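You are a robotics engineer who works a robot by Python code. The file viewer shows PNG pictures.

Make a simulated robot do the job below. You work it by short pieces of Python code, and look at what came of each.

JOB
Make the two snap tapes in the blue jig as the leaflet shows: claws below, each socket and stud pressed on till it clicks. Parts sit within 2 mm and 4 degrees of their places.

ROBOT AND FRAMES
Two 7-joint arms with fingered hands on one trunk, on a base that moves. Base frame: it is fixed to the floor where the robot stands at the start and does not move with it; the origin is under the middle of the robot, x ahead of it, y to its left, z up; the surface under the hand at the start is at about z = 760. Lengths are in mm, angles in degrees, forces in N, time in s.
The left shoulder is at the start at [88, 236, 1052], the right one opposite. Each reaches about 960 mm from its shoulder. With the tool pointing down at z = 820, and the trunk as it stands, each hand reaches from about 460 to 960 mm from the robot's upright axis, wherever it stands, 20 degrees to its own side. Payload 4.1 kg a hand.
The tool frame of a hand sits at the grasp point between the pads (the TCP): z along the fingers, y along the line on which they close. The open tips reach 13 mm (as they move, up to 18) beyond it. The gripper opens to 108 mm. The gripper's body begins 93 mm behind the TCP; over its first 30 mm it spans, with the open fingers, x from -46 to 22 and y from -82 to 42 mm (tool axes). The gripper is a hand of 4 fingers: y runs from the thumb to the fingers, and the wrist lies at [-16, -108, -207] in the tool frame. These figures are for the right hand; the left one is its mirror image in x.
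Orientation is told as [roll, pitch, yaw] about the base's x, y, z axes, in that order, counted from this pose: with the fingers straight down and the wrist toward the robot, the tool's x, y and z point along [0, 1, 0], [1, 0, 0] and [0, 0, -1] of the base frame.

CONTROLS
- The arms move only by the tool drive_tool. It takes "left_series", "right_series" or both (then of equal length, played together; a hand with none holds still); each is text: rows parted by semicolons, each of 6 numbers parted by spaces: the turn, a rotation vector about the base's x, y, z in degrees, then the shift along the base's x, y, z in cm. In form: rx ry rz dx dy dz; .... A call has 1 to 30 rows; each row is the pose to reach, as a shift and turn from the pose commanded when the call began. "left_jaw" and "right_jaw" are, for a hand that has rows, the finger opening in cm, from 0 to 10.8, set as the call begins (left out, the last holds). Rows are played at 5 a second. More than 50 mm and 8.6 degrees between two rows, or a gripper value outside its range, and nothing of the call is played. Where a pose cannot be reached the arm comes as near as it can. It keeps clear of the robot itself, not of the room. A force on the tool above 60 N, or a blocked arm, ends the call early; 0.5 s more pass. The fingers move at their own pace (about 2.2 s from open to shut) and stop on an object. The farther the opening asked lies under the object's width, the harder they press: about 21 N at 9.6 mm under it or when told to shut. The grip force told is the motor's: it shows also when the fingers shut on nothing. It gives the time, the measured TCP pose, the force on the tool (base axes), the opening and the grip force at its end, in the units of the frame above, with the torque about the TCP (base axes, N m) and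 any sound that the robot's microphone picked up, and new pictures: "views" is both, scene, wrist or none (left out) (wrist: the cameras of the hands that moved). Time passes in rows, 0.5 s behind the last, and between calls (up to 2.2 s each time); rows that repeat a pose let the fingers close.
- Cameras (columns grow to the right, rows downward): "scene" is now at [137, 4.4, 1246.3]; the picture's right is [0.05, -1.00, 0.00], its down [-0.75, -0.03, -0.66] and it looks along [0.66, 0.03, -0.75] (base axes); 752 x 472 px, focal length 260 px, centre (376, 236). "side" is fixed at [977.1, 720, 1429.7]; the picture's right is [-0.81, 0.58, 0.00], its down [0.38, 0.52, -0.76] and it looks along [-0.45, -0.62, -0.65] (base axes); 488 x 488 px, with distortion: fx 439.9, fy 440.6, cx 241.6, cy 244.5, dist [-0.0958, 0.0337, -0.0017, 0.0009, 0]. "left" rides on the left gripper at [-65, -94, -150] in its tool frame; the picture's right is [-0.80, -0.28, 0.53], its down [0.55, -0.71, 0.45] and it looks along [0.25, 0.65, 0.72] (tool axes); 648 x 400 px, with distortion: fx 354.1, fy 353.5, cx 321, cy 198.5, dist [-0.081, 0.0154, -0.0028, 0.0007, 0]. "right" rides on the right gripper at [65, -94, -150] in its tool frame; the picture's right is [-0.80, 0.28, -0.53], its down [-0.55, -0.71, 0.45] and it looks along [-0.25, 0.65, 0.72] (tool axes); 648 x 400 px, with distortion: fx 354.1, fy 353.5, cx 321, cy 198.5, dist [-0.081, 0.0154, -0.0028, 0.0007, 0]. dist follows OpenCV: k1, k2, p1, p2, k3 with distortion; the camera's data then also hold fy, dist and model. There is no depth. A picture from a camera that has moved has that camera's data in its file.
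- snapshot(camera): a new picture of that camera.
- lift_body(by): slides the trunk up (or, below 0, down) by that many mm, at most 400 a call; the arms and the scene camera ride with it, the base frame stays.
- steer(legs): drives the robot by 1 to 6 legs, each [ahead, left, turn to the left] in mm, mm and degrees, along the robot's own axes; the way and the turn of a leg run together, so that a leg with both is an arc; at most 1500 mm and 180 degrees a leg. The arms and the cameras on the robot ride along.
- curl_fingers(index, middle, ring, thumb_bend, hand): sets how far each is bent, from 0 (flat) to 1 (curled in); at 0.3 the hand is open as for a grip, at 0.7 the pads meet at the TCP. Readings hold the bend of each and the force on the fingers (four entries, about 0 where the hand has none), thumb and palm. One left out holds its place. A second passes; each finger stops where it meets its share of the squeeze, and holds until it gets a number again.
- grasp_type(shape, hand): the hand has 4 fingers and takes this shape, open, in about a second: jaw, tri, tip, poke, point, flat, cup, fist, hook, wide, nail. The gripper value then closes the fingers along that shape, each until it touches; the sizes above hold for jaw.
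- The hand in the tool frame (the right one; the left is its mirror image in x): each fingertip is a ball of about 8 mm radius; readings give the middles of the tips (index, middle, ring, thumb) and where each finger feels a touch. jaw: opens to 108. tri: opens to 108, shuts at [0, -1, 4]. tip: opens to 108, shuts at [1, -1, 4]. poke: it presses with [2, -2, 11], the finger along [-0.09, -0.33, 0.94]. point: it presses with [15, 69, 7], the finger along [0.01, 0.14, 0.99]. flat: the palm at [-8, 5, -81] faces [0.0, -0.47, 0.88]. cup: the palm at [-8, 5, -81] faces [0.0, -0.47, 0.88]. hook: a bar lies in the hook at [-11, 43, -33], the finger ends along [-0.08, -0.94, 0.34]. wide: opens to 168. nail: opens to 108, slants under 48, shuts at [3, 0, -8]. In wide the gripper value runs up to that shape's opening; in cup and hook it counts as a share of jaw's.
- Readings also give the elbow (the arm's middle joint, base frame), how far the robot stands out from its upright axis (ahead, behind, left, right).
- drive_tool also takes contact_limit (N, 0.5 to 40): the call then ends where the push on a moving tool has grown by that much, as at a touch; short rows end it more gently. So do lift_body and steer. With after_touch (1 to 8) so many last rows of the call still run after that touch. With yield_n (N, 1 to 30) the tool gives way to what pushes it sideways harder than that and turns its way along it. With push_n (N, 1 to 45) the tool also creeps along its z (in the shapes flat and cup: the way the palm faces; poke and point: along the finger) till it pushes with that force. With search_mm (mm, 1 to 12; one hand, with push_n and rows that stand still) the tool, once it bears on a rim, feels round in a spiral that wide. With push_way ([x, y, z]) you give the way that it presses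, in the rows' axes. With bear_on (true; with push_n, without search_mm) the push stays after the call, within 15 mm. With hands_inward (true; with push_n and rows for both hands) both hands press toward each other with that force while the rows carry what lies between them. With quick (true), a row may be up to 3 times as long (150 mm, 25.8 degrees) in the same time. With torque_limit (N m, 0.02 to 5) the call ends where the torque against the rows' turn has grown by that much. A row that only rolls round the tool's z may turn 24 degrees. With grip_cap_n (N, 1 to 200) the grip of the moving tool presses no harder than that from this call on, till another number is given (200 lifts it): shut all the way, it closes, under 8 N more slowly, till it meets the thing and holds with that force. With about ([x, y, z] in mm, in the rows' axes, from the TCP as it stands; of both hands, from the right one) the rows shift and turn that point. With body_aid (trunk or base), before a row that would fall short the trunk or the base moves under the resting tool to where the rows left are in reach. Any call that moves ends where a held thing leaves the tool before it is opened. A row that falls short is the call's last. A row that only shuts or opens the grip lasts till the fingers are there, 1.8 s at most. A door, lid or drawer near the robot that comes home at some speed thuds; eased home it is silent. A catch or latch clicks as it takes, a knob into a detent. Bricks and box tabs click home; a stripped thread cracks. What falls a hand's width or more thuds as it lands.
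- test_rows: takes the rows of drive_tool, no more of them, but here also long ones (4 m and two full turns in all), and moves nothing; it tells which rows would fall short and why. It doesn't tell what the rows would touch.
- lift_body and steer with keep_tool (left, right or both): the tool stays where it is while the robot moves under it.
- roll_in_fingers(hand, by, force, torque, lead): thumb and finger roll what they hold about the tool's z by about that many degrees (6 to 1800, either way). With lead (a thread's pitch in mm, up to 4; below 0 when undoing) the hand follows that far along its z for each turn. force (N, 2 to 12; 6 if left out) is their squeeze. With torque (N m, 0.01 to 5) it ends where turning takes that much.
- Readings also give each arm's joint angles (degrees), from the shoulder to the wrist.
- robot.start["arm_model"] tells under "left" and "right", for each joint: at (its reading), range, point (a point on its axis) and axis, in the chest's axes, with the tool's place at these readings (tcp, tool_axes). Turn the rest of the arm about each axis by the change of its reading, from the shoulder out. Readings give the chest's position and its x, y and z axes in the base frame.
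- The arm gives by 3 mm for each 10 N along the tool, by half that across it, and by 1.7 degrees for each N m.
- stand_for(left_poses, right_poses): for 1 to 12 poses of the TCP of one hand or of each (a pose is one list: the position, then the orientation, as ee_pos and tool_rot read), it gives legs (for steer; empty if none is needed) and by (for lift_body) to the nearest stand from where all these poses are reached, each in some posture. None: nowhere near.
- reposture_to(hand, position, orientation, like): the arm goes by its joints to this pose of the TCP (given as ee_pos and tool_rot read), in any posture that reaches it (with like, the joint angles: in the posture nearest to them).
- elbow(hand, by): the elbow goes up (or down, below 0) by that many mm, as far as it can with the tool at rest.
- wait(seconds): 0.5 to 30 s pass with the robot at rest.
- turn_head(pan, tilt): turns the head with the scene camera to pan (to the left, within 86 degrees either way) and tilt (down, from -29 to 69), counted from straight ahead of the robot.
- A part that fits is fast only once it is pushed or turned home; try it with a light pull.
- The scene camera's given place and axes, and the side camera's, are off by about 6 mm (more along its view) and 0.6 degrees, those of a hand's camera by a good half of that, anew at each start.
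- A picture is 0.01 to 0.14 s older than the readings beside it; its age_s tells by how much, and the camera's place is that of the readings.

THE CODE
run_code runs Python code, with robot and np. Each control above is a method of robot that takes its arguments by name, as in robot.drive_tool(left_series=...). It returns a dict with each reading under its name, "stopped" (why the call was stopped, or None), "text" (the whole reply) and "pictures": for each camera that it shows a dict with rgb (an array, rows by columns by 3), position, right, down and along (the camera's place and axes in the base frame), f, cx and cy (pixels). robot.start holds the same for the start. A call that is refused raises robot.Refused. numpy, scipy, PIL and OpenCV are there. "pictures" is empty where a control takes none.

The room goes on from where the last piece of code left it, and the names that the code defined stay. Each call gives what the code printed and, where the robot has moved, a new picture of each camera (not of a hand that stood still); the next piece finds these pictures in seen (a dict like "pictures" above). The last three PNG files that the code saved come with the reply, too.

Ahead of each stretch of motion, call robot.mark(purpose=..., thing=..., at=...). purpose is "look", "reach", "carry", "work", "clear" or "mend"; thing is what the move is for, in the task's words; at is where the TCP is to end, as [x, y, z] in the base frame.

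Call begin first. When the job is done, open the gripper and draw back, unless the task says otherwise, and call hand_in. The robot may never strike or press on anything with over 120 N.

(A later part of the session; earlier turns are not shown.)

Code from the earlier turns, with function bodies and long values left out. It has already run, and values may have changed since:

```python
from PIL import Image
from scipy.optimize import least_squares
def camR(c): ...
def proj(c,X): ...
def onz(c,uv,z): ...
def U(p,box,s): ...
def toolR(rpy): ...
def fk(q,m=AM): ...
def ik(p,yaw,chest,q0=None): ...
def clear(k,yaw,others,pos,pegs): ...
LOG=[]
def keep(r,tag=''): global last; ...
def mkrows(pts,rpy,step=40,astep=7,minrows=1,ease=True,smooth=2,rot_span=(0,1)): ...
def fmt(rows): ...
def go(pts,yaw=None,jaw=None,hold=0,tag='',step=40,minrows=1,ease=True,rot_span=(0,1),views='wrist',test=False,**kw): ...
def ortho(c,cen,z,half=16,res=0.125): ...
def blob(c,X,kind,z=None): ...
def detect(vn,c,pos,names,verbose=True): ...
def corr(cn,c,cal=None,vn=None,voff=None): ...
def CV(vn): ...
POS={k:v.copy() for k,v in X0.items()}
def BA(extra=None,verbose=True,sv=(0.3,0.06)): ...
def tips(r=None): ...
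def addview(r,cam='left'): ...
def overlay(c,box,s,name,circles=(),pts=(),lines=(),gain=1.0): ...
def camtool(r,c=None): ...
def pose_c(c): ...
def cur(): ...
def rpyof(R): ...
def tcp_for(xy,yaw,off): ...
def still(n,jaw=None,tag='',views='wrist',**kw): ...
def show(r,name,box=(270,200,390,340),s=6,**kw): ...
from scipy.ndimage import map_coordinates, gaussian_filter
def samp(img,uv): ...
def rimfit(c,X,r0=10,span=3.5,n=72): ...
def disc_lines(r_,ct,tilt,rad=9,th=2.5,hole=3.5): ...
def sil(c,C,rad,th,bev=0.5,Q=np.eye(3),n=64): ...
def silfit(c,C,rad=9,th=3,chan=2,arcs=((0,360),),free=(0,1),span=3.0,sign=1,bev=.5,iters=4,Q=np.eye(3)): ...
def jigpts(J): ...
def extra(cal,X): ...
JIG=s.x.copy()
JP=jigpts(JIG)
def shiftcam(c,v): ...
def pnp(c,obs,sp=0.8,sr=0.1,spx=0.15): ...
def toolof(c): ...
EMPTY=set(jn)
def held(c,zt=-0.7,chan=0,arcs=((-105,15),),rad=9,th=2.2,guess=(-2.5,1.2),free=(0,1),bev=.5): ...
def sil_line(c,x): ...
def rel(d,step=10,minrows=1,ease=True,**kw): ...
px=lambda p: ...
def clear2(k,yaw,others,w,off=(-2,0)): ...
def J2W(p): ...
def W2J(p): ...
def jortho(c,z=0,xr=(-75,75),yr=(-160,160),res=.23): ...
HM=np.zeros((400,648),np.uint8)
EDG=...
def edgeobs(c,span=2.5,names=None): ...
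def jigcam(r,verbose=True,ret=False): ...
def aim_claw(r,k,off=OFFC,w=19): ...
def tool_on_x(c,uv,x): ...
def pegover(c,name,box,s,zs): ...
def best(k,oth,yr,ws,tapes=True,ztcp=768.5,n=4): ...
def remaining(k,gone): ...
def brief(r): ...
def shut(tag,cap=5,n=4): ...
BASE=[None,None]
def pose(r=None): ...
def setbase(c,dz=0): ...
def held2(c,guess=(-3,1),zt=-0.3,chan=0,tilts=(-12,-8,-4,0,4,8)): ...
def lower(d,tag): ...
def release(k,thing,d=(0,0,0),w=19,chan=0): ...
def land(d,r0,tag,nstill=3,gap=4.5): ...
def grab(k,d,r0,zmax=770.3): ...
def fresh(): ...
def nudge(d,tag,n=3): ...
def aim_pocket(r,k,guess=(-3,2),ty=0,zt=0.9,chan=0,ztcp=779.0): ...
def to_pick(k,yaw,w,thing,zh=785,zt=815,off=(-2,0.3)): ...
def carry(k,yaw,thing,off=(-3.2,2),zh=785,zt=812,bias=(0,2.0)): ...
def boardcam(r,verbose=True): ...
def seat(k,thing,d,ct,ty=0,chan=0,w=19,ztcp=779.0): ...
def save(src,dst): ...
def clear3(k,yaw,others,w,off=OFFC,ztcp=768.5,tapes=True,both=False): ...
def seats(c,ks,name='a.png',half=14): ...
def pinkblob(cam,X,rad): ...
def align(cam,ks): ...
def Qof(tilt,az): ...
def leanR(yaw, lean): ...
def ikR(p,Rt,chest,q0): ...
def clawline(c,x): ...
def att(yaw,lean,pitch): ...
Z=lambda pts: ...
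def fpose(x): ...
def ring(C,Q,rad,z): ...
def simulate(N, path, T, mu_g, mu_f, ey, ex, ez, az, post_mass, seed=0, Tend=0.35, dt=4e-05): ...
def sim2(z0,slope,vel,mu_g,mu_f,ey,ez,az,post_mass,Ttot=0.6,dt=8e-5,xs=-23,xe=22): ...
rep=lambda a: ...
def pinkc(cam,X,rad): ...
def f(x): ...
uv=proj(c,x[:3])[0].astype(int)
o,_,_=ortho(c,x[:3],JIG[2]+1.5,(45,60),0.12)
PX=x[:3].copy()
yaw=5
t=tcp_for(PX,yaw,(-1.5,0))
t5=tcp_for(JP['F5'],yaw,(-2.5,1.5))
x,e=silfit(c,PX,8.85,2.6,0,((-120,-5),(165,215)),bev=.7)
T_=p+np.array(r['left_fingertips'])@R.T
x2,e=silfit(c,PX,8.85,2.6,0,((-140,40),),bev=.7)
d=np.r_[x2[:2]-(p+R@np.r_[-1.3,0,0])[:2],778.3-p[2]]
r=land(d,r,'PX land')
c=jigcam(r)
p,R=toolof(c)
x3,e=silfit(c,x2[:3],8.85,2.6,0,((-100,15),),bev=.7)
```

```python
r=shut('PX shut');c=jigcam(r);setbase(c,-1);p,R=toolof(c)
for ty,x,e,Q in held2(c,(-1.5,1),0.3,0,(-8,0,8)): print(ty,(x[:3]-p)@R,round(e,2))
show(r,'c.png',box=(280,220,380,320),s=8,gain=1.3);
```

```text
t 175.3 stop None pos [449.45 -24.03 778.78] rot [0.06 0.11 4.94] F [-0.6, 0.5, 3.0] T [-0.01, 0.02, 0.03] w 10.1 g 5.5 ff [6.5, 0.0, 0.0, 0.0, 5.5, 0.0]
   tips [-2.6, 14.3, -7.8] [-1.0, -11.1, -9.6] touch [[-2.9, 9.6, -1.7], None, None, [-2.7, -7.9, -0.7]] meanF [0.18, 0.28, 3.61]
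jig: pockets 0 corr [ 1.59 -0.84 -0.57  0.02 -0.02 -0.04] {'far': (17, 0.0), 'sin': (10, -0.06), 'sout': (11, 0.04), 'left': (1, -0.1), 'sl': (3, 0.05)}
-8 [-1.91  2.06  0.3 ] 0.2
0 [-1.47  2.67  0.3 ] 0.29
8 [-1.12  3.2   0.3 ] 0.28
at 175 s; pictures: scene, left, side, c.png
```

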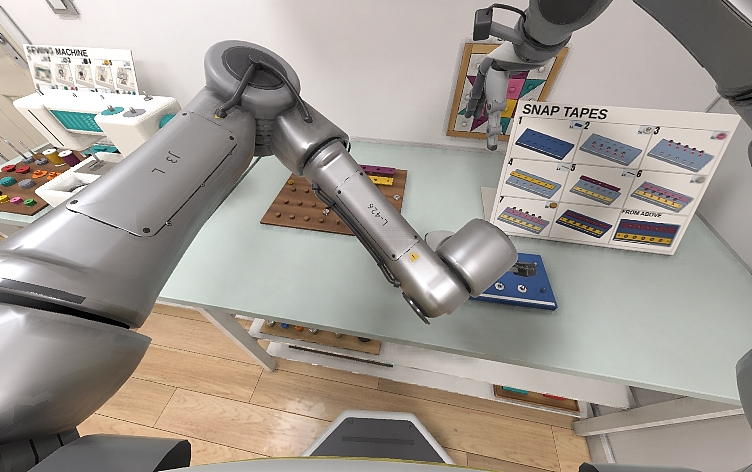

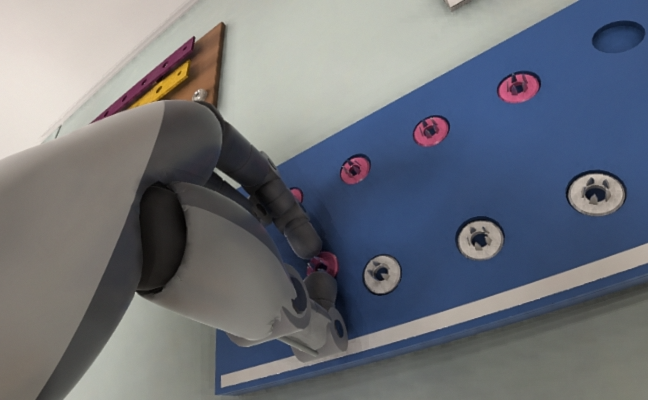

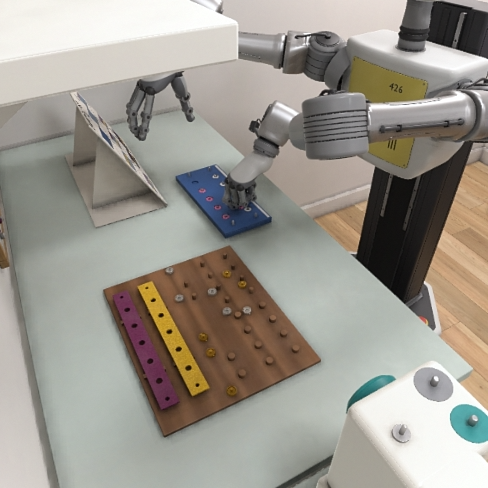

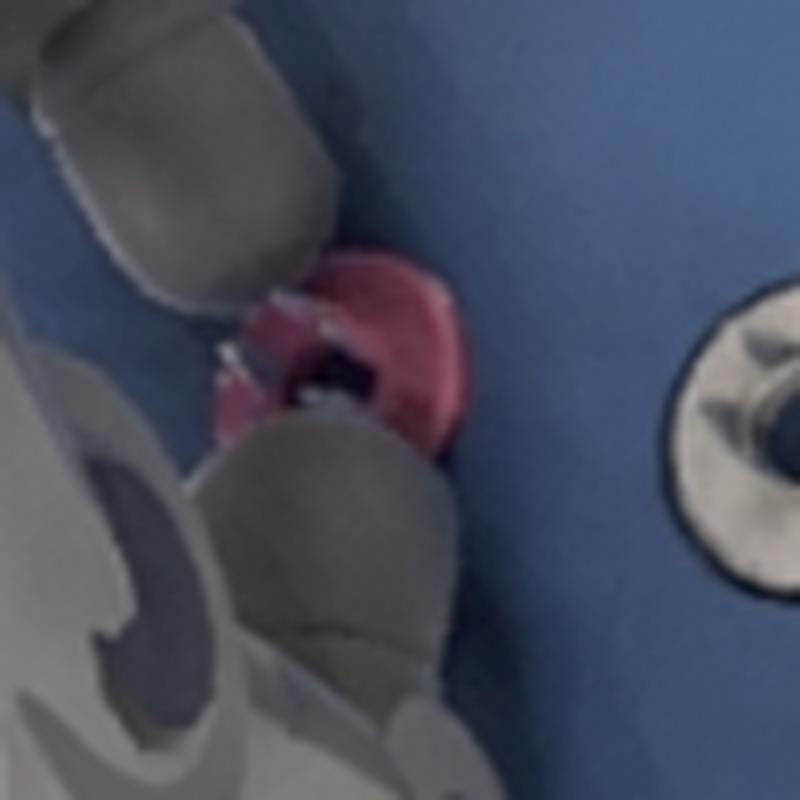

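```python
p,Rc=pose();t=tcp_for(JP['F5'],5,(-2.0,2.0));print(t)
robot.mark(purpose='carry',thing='pink claw',at=[*t,779])
u=(t-p[:2])/np.linalg.norm(t-p[:2])
lift=[np.r_[0,0,0,0,0,z] for z in (.6,1.3)]
BASE[1]=(p+[0,0,13],Rc)
rows=mkrows([[*p[:2],796],[*(p[:2]+u*25),797],[*(t-u*20),797],[*t,793],[*t,785]],None,step=28)
BASE[1]=(p,Rc)
rows=lift+[x+[0,0,0,0,0,1.3] for x in rows];print(len(rows))
print(robot.test_rows(left_series=fmt(rows))['text'][:60])
r=keep(robot.drive_tool(left_series=fmt(rows),views='wrist'),'F5 hover');brief(r)
EMPTY.discard('F5')
d,ct=aim_pocket(r,'F5',(-2,2))
```

```text
[ 484.4  -193.07]
11
every row is in reach
left fingertips at the last pose, as n
t 178.0 stop None pos [ 482.4  -192.97  785.23] rot [0.33 0.09 4.9 ] F [-0.3, 0.2, 0.0] T [-0.02, 0.02, 0.02] w 8.4 g 2.6 ff [3.4, 0.0, 0.0, 0.0, 3.2, 0.0]
   tips [-2.6, 14.2, -7.1] [-1.5, -11.4, -8.1] touch [[-3.5, 9.1, -0.4], None, None, [-3.6, -6.8, -0.7]] meanF None
jig: pockets 0 corr [ 1.35 -0.11  0.85  0.   -0.06 -0.01] {'far': (5, 0.01)}
held [-1.98  2.67  0.9 ] fit 0.17 tcp [ 483.91 -193.1   786.17] d [-0.18 -0.05 -7.17]
at 178 s; pictures: scene, left, side, a.png
```

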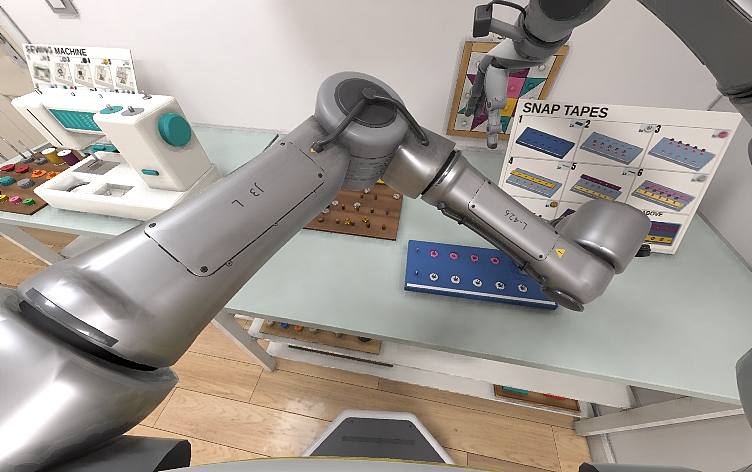

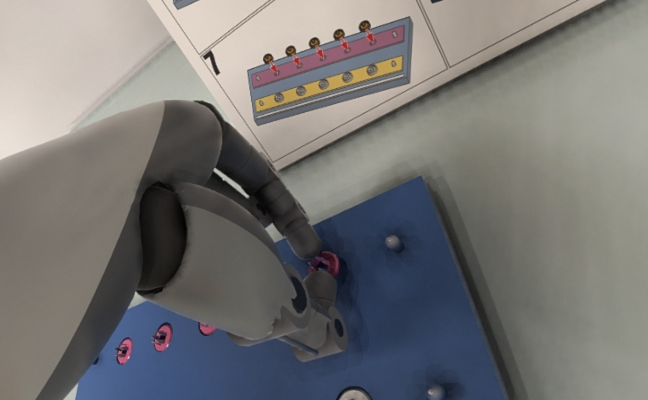

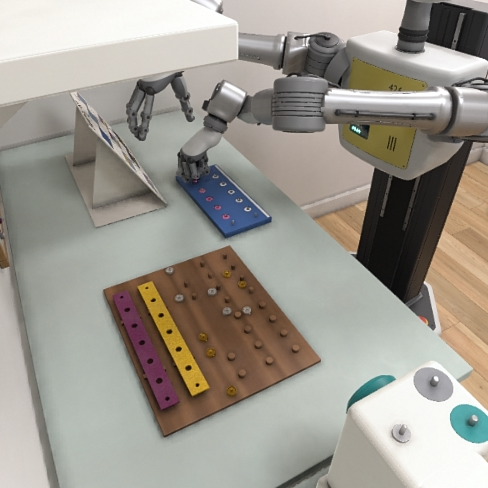

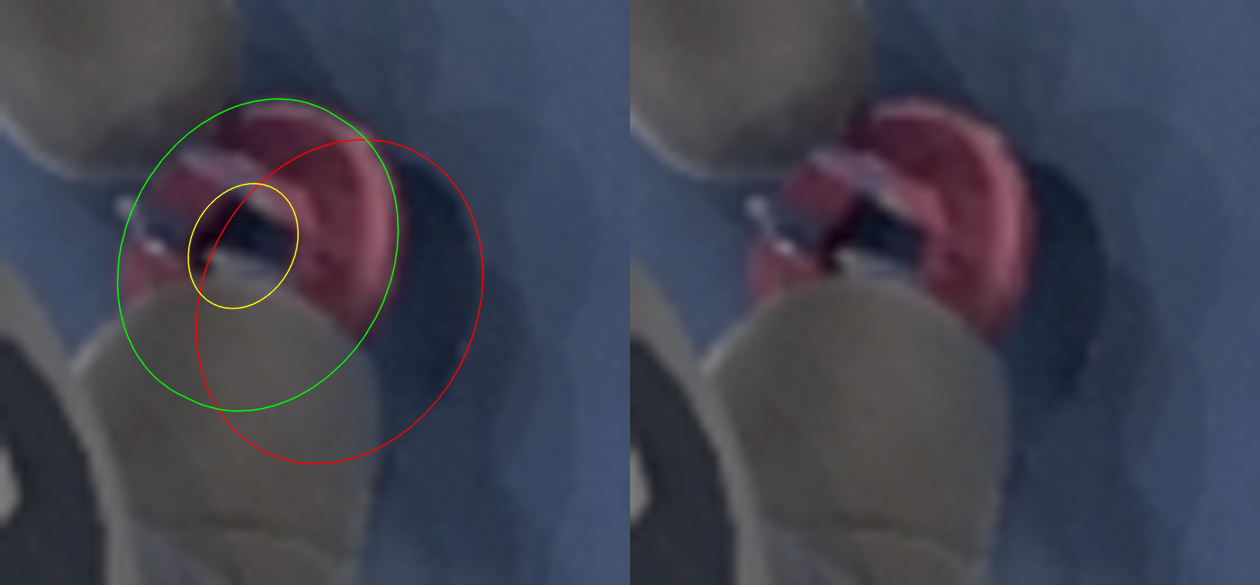

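```python
print(EDG)
c=jigcam(r)
L=[(J2W([[65,y,0] for y in np.linspace(-150,-60,10)]),(0,255,0)),(J2W([[x_,-150,0] for x_ in np.linspace(-65,65,10)]),(0,255,0))]
overlay(c,(290,165,520,400),5,'a.png',circles=[(JP['F5'],9.65,(255,0,0)),(JP['F6'],2.6,(255,0,0)),(JP['N6'],2.6,(255,0,0)),(JP['N5'],9.65,(255,0,0))],lines=L,gain=1.6);
overlay(c,(290,165,520,400),5,'b.png',gain=1.6);
```

```text
{'far': (0, 64.9, 1), 'sin': (0, -55.6, -1), 'sout': (0, -61.8, 1), 'left': (1, 149.8, 1), 'right': (1, -149.8, -1), 'sl': (1, 145.1, -1), 'sr': (1, -145.1, 1)}
jig: pockets 0 corr [ 1.35 -0.11  0.85  0.   -0.06 -0.01] {'far': (5, 0.01)}
at 178 s; pictures: a.png, b.png
```

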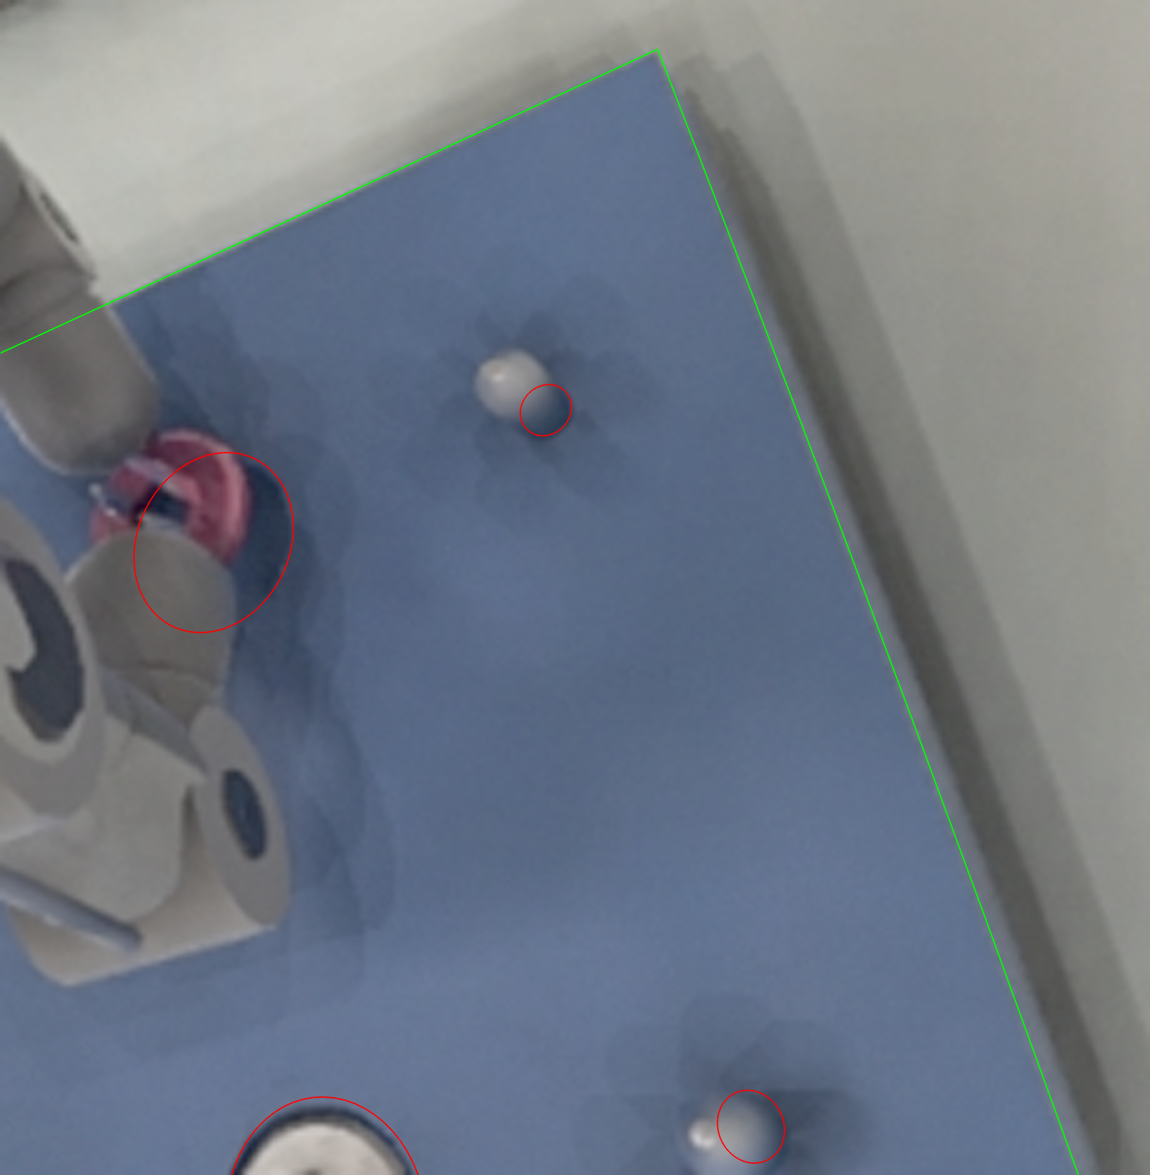

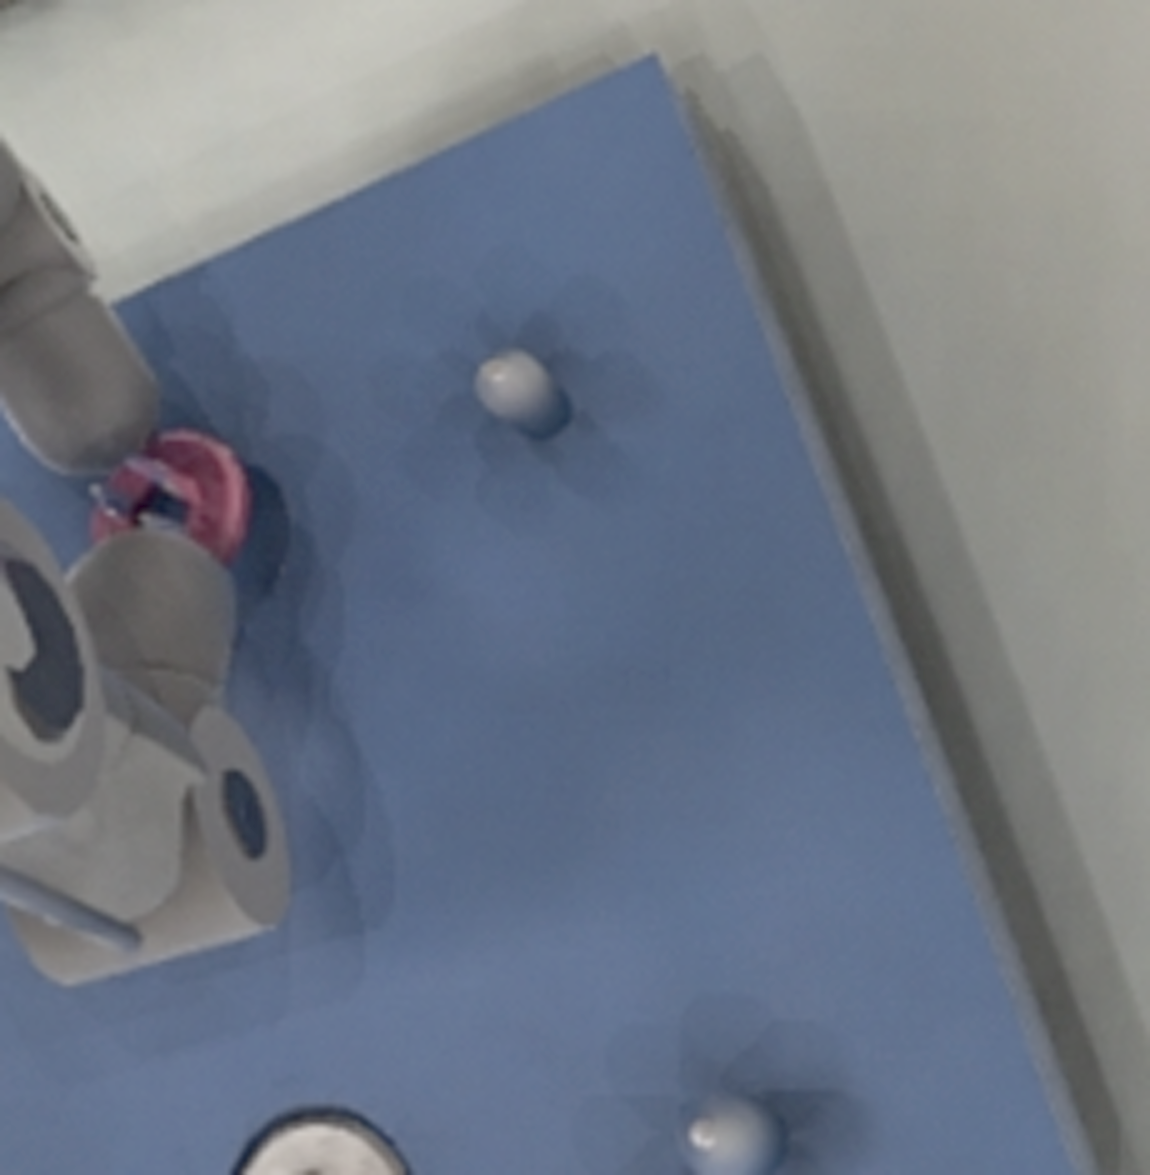

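```python
POCK={k for k in JP if k[1] in '12345'}   # pockets whose rims can be seen
def arcobs(c,span=2.0):
    out=[];rgb=c['rgb'].astype(float);B=rgb[...,2];bl=(rgb[...,2]-rgb[...,0])/(rgb[...,2]+10);hm=HM.astype(float)
    ss=np.arange(-span,span+.01,.05)
    for k in POCK:
        Xc=(JP[k]-c['position'])@camR(c).T
        if Xc[2]<50 or np.hypot(*Xc[:2])>1.15*Xc[2]: continue
        for a in np.radians(np.arange(0,360,15)):
            aa=a+np.radians([-5,0,5])
            Q=JP[k]+(9.65+ss)[None,:,None]*np.stack([np.cos(aa),np.sin(aa),0*aa],1)[:,None,:]
            uv=proj(c,Q.reshape(-1,3)).reshape(3,len(ss),2)
            if uv[...,0].min()<2 or uv[...,0].max()>645 or uv[...,1].min()<2 or uv[...,1].max()>397:continue
            # only the wall that faces the camera gives a clean dark band
            v=c['position']-JP[k];nrm=np.array([np.cos(a),np.sin(a),0])
            pr=gaussian_filter(samp(B,uv).mean(0),3,mode='nearest');b=samp(bl,uv).mean(0)
            d=np.gradient(pr);j=d.argmax()
            if j<8 or j>len(ss)-12: continue
            if b[j:].min()<.25 or b[max(j-8,0)]<.2: continue
            lo=pr[max(j-16,0):j].min();hi=pr[j+11]
            if hi-lo<8 or hi/lo<1.15: continue
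            q=JP[k]+(9.65+ss[j])*nrm
            out.append((k,proj(c,q)[0],min(1,(hi-lo)/25),float(-(v@nrm)/v[2])))
    return out
def edgeobs2(c,span=2.5,names=('right','left')):
    out=[];rgb=c['rgb'].astype(float);bl=(rgb[...,2]-rgb[...,0]);ss=np.arange(-span,span+.01,.05)
    for nm in names:
        ax,v,sg=EDG[nm]
        for t in np.arange(-55,56,8):
            Q=np.zeros((7,len(ss),3));Q[...,ax]=v+sg*ss[None,:];Q[...,1-ax]=t+np.linspace(-3,3,7)[:,None]
            W=J2W(Q.reshape(-1,3));Xc=(W-c['position'])@camR(c).T
            if (np.hypot(Xc[:,0],Xc[:,1])>1.2*Xc[:,2]).any():continue
            uv=proj(c,W).reshape(7,len(ss),2)
            if uv[...,0].min()<2 or uv[...,0].max()>645 or uv[...,1].min()<2 or uv[...,1].max()>397 or samp(HM.astype(float),uv).max()>0:continue
            pr=gaussian_filter(samp(bl,uv).mean(0),4,mode='nearest');pR=gaussian_filter(samp(rgb[...,0],uv).mean(0),4,mode='nearest')
            if pr[0]<30 or pr[-1]>pr[0]*.5: continue
            j=np.gradient(pR).argmax()
            if j<6 or j>len(ss)-7 or pR[min(j+12,len(ss)-1)]-pR[max(j-12,0)]<5: continue
            q=np.zeros(3);q[ax]=v+sg*ss[j];q[1-ax]=t
            out.append((nm,proj(c,J2W(q))[0],q[ax]))
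    return out
jigcam1=jigcam
def jigcam(r,verbose=True):
    c=corr('left',r['pictures']['left']) if 'pictures' in r else r;v=np.zeros(6)
    for it in range(3):
        c1=shiftcam(c,v)
        eo=edgeobs(c1,span=2.8 if it==0 else 2,names=('far','sin','sout','sl','sr'))+edgeobs2(c1,2.8 if it==0 else 2)
        ao=[a for a in arcobs(c1,2.2 if it==0 else 1.3) if a[3]>0.05]
        euv=np.array([e[1] for e in eo]);eax=np.array([EDG[e[0]][0] for e in eo]);ev=np.array([EDG[e[0]][1] for e in eo])
        cnt={n:sum(e[0]==n for e in eo) for n in EDG};ew=np.array([(.2 if e[0] in('left','right') else .12)*np.sqrt(cnt[e[0]]/2+.5) for e in eo])
        auv=np.array([a[1] for a in ao]);aP=np.array([JP[a[0]] for a in ao]);ac={k:sum(a[0]==k for a in ao) for k in POCK};aw=np.array([.15*np.sqrt(ac[a[0]]/3+.5)/a[2] for a in ao])
        er=lambda c2:W2J(onz(c2,euv,JIG[2]))[np.arange(len(eo)),eax]-ev
        ar=lambda c2:np.linalg.norm((onz(c2,auv,JIG[2])-aP)[:,:2],axis=1)-9.65
        def f(v):
            c2=shiftcam(c,v);res=[v[:3]/1.0,v[3:]/.1]
            if eo: res.append(er(c2)/ew)
            if ao: res.append(ar(c2)/aw)
            return np.concatenate(res)
        v=least_squares(f,v,loss='soft_l1',f_scale=2).x
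    c2=shiftcam(c,v)
    if verbose:
        e1=er(c2) if eo else [];e2=ar(c2) if ao else []
        print('jig corr',v,{n:(cnt[n],round(float(np.median([e_ for e_,o in zip(e1,eo) if o[0]==n])),2)) for n in EDG if cnt[n]},{n:(ac[n],round(float(np.median([e_ for e_,o in zip(e2,ao) if o[0]==n])),2)) for n in sorted(ac) if ac[n]})
    return c2
for tg,rr in LOG[-6:]:
    if rr.get('pictures',{}).get('left') is not None: print(tg);jigcam1(rr);jigcam(rr)
d,ct=aim_pocket(r,'F5',(-2,2))
c=jigcam(r,False)
overlay(c,(290,165,520,400),5,'b.png',circles=[(JP['F5'],9.65,(255,0,0)),(JP['F6'],2.6,(255,0,0)),(JP['N6'],2.6,(255,0,0)),(JP['N5'],9.65,(255,0,0))],lines=L,gain=1.6);
```

```text
snap
jig: pockets 0 corr [ 0.5  -0.05  0.09  0.01 -0.01 -0.01] {'far': (17, 0.01), 'sin': (18, -0.0), 'sout': (17, -0.0)}
jig corr [ 0.44 -0.06 -0.08 -0.02 -0.02  0.02] {'far': (17, -0.16), 'sin': (18, -0.1), 'sout': (17, -0.1)} {'F1': (3, -0.21), 'F2': (10, 0.04), 'F3': (11, 0.14), 'F4': (10, 0.09), 'F5': (12, 0.02), 'N1': (10, 0.2), 'N2': (11, 0.29), 'N3': (12, -0.1), 'N4': (12, -0.05), 'N5': (12, -0.02)}
snap
jig: pockets 0 corr [ 0.5  -0.05  0.09  0.01 -0.01 -0.01] {'far': (17, 0.0), 'sin': (18, -0.0), 'sout': (17, -0.0)}
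jig corr [ 0.43 -0.07 -0.1  -0.02 -0.02  0.02] {'far': (17, -0.15), 'sin': (18, -0.1), 'sout': (17, -0.1)} {'F1': (3, -0.2), 'F2': (10, 0.0), 'F3': (11, 0.15), 'F4': (10, 0.08), 'F5': (12, 0.03), 'N1': (10, 0.2), 'N2': (11, 0.25), 'N3': (12, -0.1), 'N4': (12, -0.05), 'N5': (12, -0.02)}
PX hover
jig: pockets 0 corr [ 0.83 -0.55 -0.19 -0.01 -0.02 -0.02] {'far': (20, 0.01), 'sin': (11, -0.05), 'sout': (12, 0.05), 'sl': (3, -0.08)}
jig corr [ 1.05 -1.17  0.43  0.03  0.16 -0.02] {'far': (21, -0.15), 'sin': (11, -0.15), 'sout': (12, -0.1), 'sl': (2, -0.15)} {'F1': (4, 0.22), 'F2': (9, 0.05), 'F3': (9, 0.09), 'F4': (11, -0.01), 'F5': (12, 0.0), 'N2': (11, 0.16), 'N3': (11, 0.0), 'N4': (11, 0.0)}
PX land
jig: pockets 0 corr [ 1.66 -0.77 -0.64  0.03 -0.02 -0.05] {'far': (17, -0.0), 'sin': (10, -0.05), 'sout': (12, 0.05), 'left': (1, -0.12), 'sl': (3, 0.08)}
jig corr [ 1.68 -1.22 -0.34  0.06  0.07 -0.04] {'far': (17, -0.1), 'sin': (10, -0.15), 'sout': (11, -0.09), 'left': (1, -0.21), 'sl': (3, -0.01)} {'F1': (3, 0.11), 'F2': (8, 0.1), 'F3': (9, 0.05), 'F4': (10, 0.03), 'F5': (10, 0.05), 'N1': (1, -0.04), 'N2': (11, 0.15), 'N3': (11, 0.0), 'N4': (12, -0.03)}
PX shut
jig: pockets 0 corr [ 1.59 -0.84 -0.57  0.02 -0.02 -0.04] {'far': (17, 0.0), 'sin': (10, -0.06), 'sout': (11, 0.04), 'left': (1, -0.1), 'sl': (3, 0.05)}
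jig corr [ 1.59 -1.16 -0.31  0.03  0.06 -0.03] {'far': (17, -0.1), 'sin': (10, -0.17), 'sout': (11, -0.1), 'left': (1, -0.15), 'sl': (3, -0.0)} {'F1': (3, 0.2), 'F2': (9, 0.05), 'F3': (9, 0.1), 'F4': (11, 0.0), 'F5': (10, 0.08), 'N2': (11, 0.05), 'N3': (11, 0.05), 'N4': (12, -0.02)}
F5 hover
jig: pockets 0 corr [ 1.35 -0.11  0.85  0.   -0.06 -0.01] {'far': (5, 0.01)}
jig corr [ 2.25 -0.1  -0.16 -0.06 -0.03  0.05] {'far': (5, 0.02), 'right': (11, -0.0)} {'F1': (7, -0.02), 'F2': (5, -0.1), 'F3': (2, -0.03), 'N5': (3, -0.06)}
jig corr [ 2.25 -0.1  -0.16 -0.06 -0.03  0.05] {'far': (5, 0.02), 'right': (11, -0.0)} {'F1': (7, -0.02), 'F2': (5, -0.1), 'F3': (2, -0.03), 'N5': (3, -0.06)}
held [-1.98  2.67  0.9 ] fit 0.17 tcp [ 484.66 -193.15  785.04] d [-0.93 -0.   -6.04]
at 178 s; pictures: a.png, b.png
```

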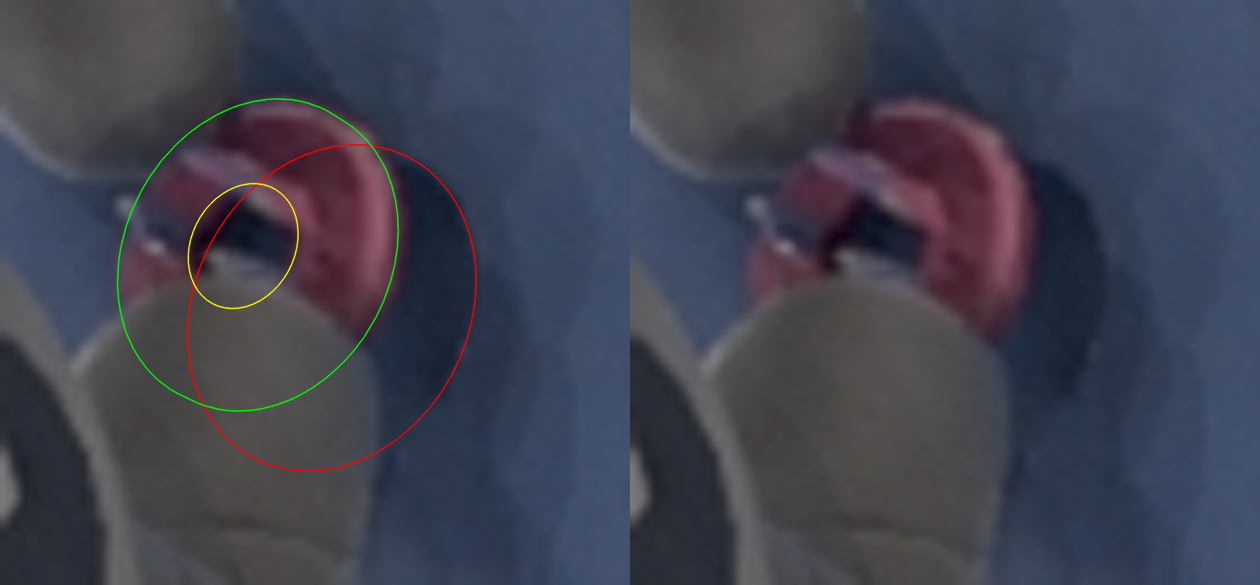

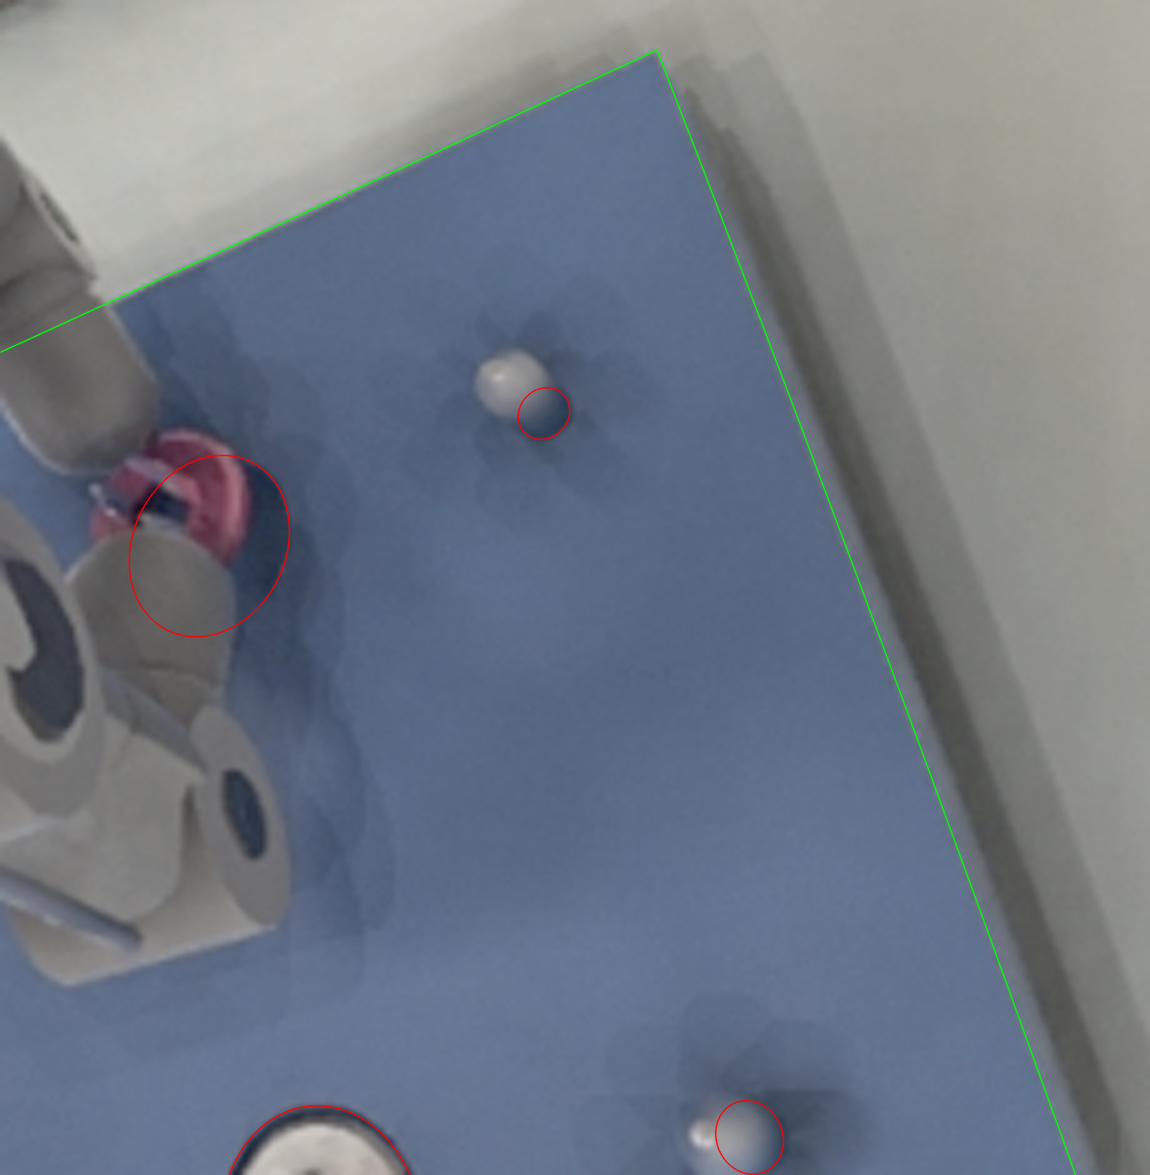

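```python
r=lower(d,'F5 low');d,ct=aim_pocket(r,'F5',ct[:2])
```

```text
t 179.0 stop None pos [ 482.42 -191.89  780.05] rot [0.08 0.03 4.97] F [-0.8, -0.4, -0.1] T [-0.04, 0.0, -0.03] w 8.5 g 2.8 ff [3.3, 0.0, 0.0, 0.1, 3.0, 0.1]
   tips [-2.6, 14.2, -7.1] [-1.2, -12.3, -8.4] touch [[-3.0, 10.0, 0.8], None, None, [-3.1, -7.1, 0.3]] meanF None
jig corr [ 0.87 -0.98 -0.95  0.02  0.03 -0.04] {'far': (5, 0.05), 'right': (11, -0.02)} {'F1': (9, 0.05), 'F2': (5, -0.05), 'F3': (1, -0.01), 'F5': (2, 0.11), 'N5': (3, -0.06)}
held [-2.03  2.38  0.9 ] fit 0.19 tcp [ 483.27 -192.87  779.08] d [ 0.75 -0.2  -0.08]
at 179 s; pictures: scene, left, side, a.png
```

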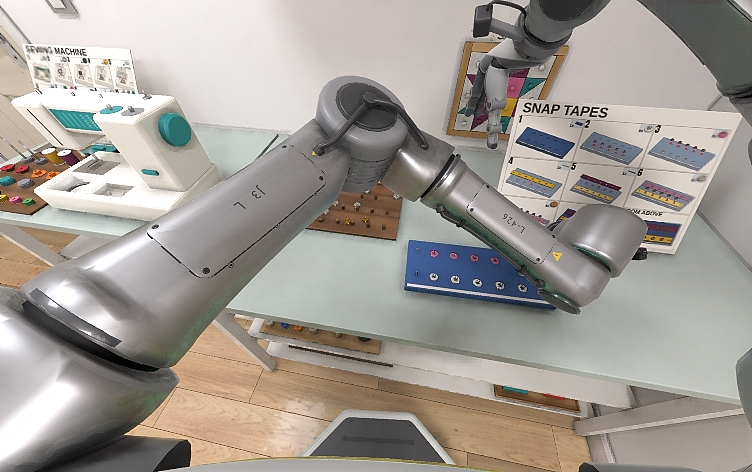

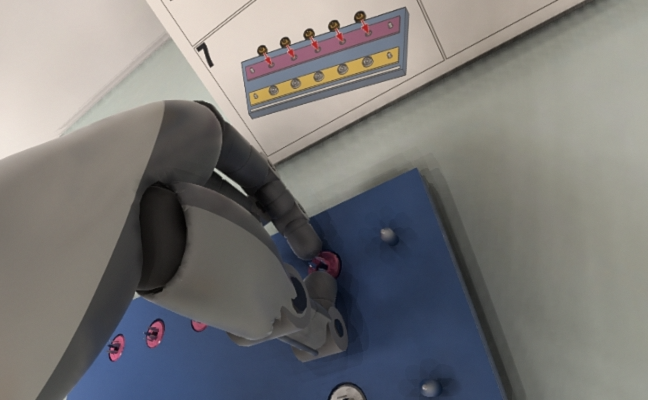

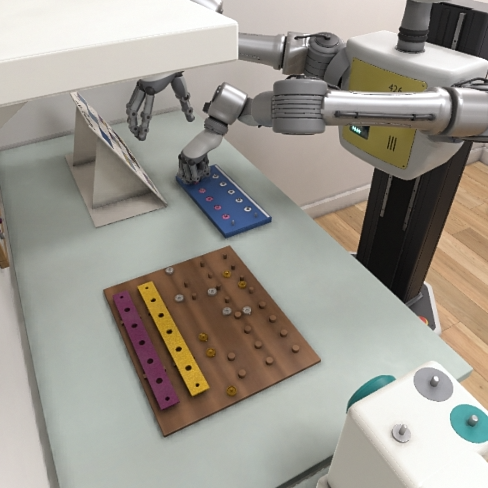

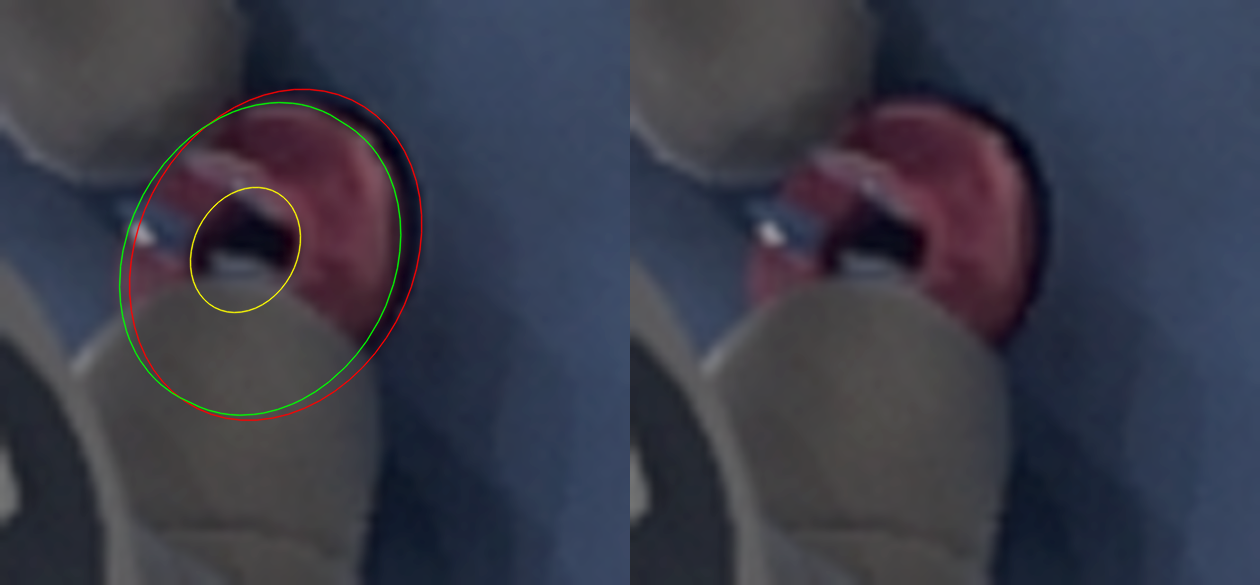

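```python
r=release('F5','pink claw',d=(0.5,-0.15,0))
```

```text
t 180.6 stop None pos [ 482.48 -191.88  780.08] rot [0.09 0.01 4.96] F [0.0, -0.1, 1.0] T [-0.02, 0.03, 0.01] w 17.9 g 0.1 ff [0.0, 0.0, 0.0, 0.1, 0.0, 0.0]
   tips [-2.1, 17.2, -6.6] [-1.4, -18.5, -7.8] touch None meanF [-0.16, 0.09, 0.26]
jig corr [ 0.79 -0.99 -0.97  0.03  0.02 -0.05] {'far': (5, 0.04), 'right': (11, -0.0)} {'F1': (7, -0.1), 'F2': (5, -0.1), 'F3': (1, -0.1), 'F5': (12, 0.04), 'N5': (3, -0.05)}
seat [-0.39  0.38 -1.3 ] 0.31 tcp [ 483.29 -192.88  779.12]
at 181 s; pictures: scene, left, side, b.png
```

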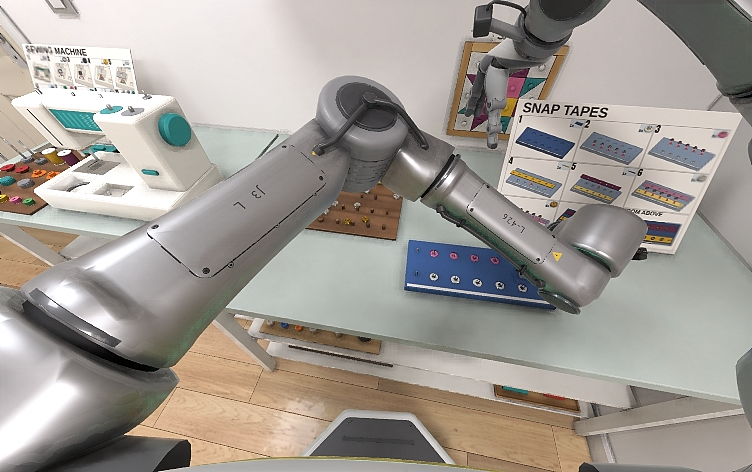

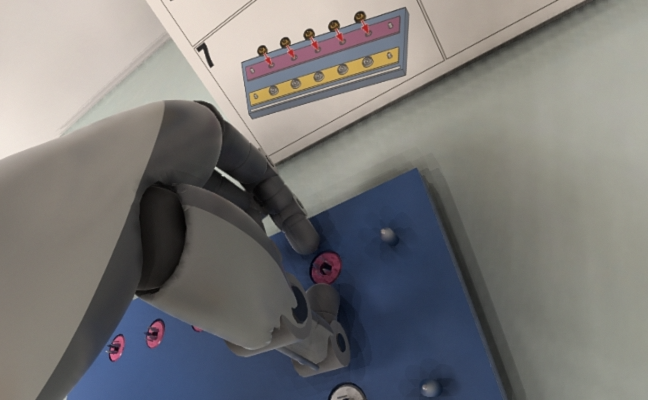

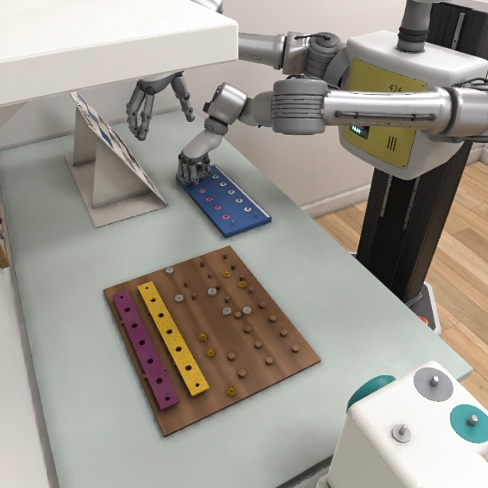

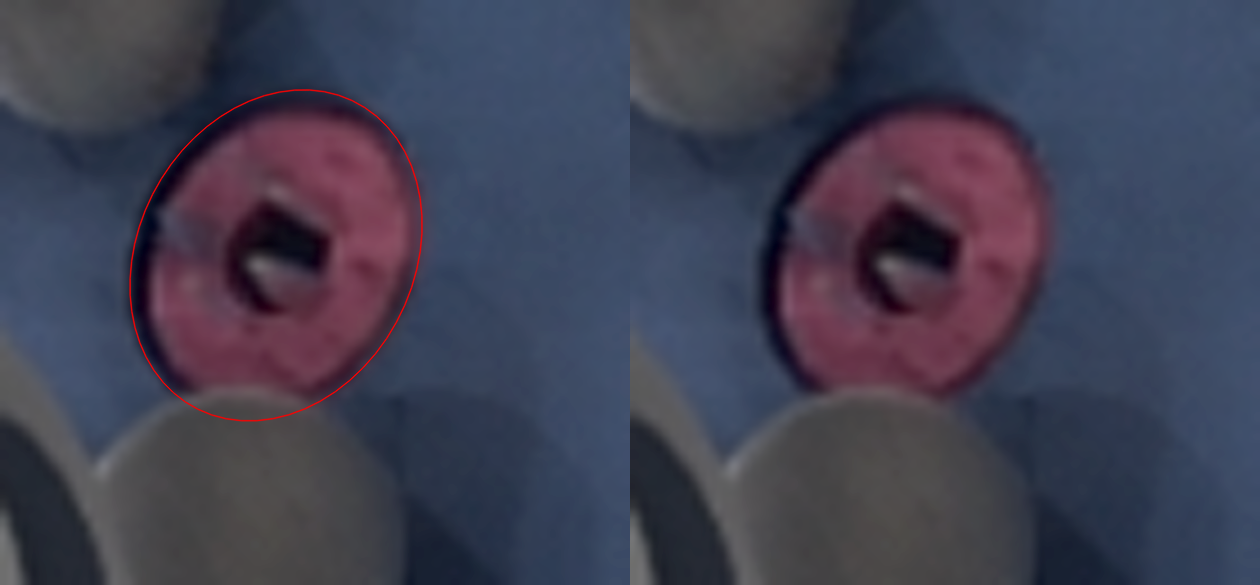

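```python
yawY=np.degrees(np.arctan2(-(POS['Y0']-POS['Y6'])[0],(POS['Y0']-POS['Y6'])[1]));print(yawY,[POS['Y%d'%i] for i in range(7)])
p,_=pose();t=POS['Y3'][:2]
path=[[*p[:2],803],[492,-150,815],[530,-40,825],[t[0]-30,t[1]-25,830],[*t,826]]
tr=go(path,yawY,test=True,step=48)['text'];print(tr[:200])
print(len(mkrows(path,[0,0,yawY],step=48)))
if tr.startswith('every'):
    robot.mark(purpose='reach',thing='yellow tape',at=[*t,781])
    r=go(path,yawY,step=48,tag='Y over')
    c=boardcam(r);setbase(c);print(toolof(c)[0])
```

```text
-7.433554249734253 [array([808.87, 348.32, 777.8 ]), array([804.01, 310.71, 777.8 ]), array([798.08, 266.2 , 777.78]), array([792.2 , 221.48, 777.78]), array([786.48, 176.98, 777.79]), array([780.57, 132.24, 777.79]), array([775.78,  94.68, 777.8 ])]
every row is in reach
left fingertips at the last pose, as now bent (base frame): [[807.0, 219.0, 833.0], [788.0, 232.0, 877.0], [786.0, 251.0, 886.0], [773.0, 224.0, 834.0]]
16
t 184.8 stop None pos [791.9  222.85 826.52] rot [ 0.12  0.07 -7.14] F [0.1, 0.7, -0.8] T [-0.01, -0.01, 0.03] w 17.9 g 0.1 ff [0.0, 0.1, 0.0, 0.0, 0.0, 0.0]
   tips [-2.1, 17.2, -6.6] [-1.4, -18.5, -7.8] touch None meanF None
board marks ['V2', 'V3', 'V4', 'V5', 'V6', 'Y0', 'Y3', 'Y4', 'Y5', 'Y6'] corr [-0.1   0.03 -0.26 -0.01 -0.    0.01] maxerr 0.21
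[791.79 222.88 826.25]
at 185 s; pictures: scene, left, side
```

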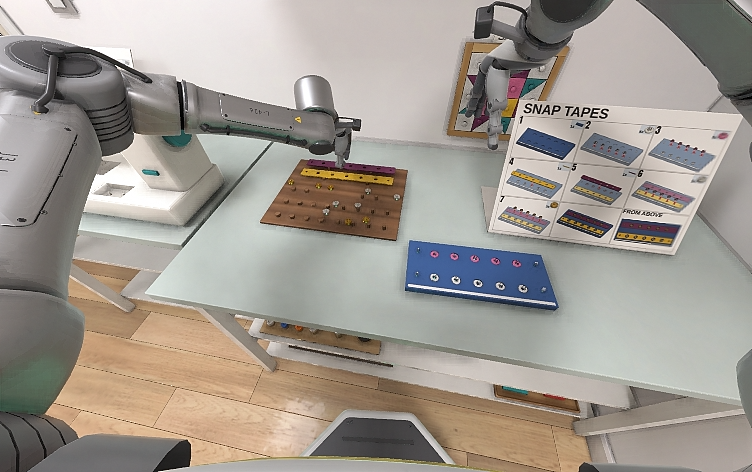

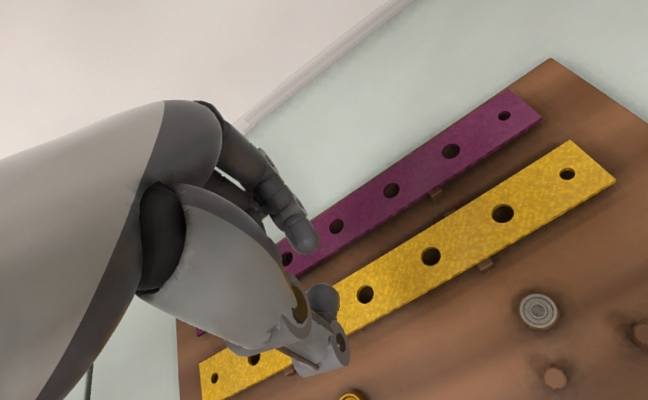

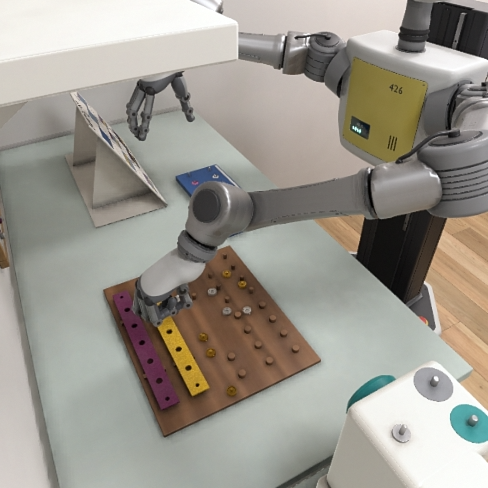

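```python
overlay(c,(470,90,640,260),6,'a.png',gain=1.3);
overlay(c,(330,200,510,350),6,'b.png',gain=1.3);
o,GX,GY=ortho(c,[815,150],779.3,(70,110),0.2);Image.fromarray(o).save('c.png')
```

```text
at 185 s; pictures: a.png, b.png, c.png
```

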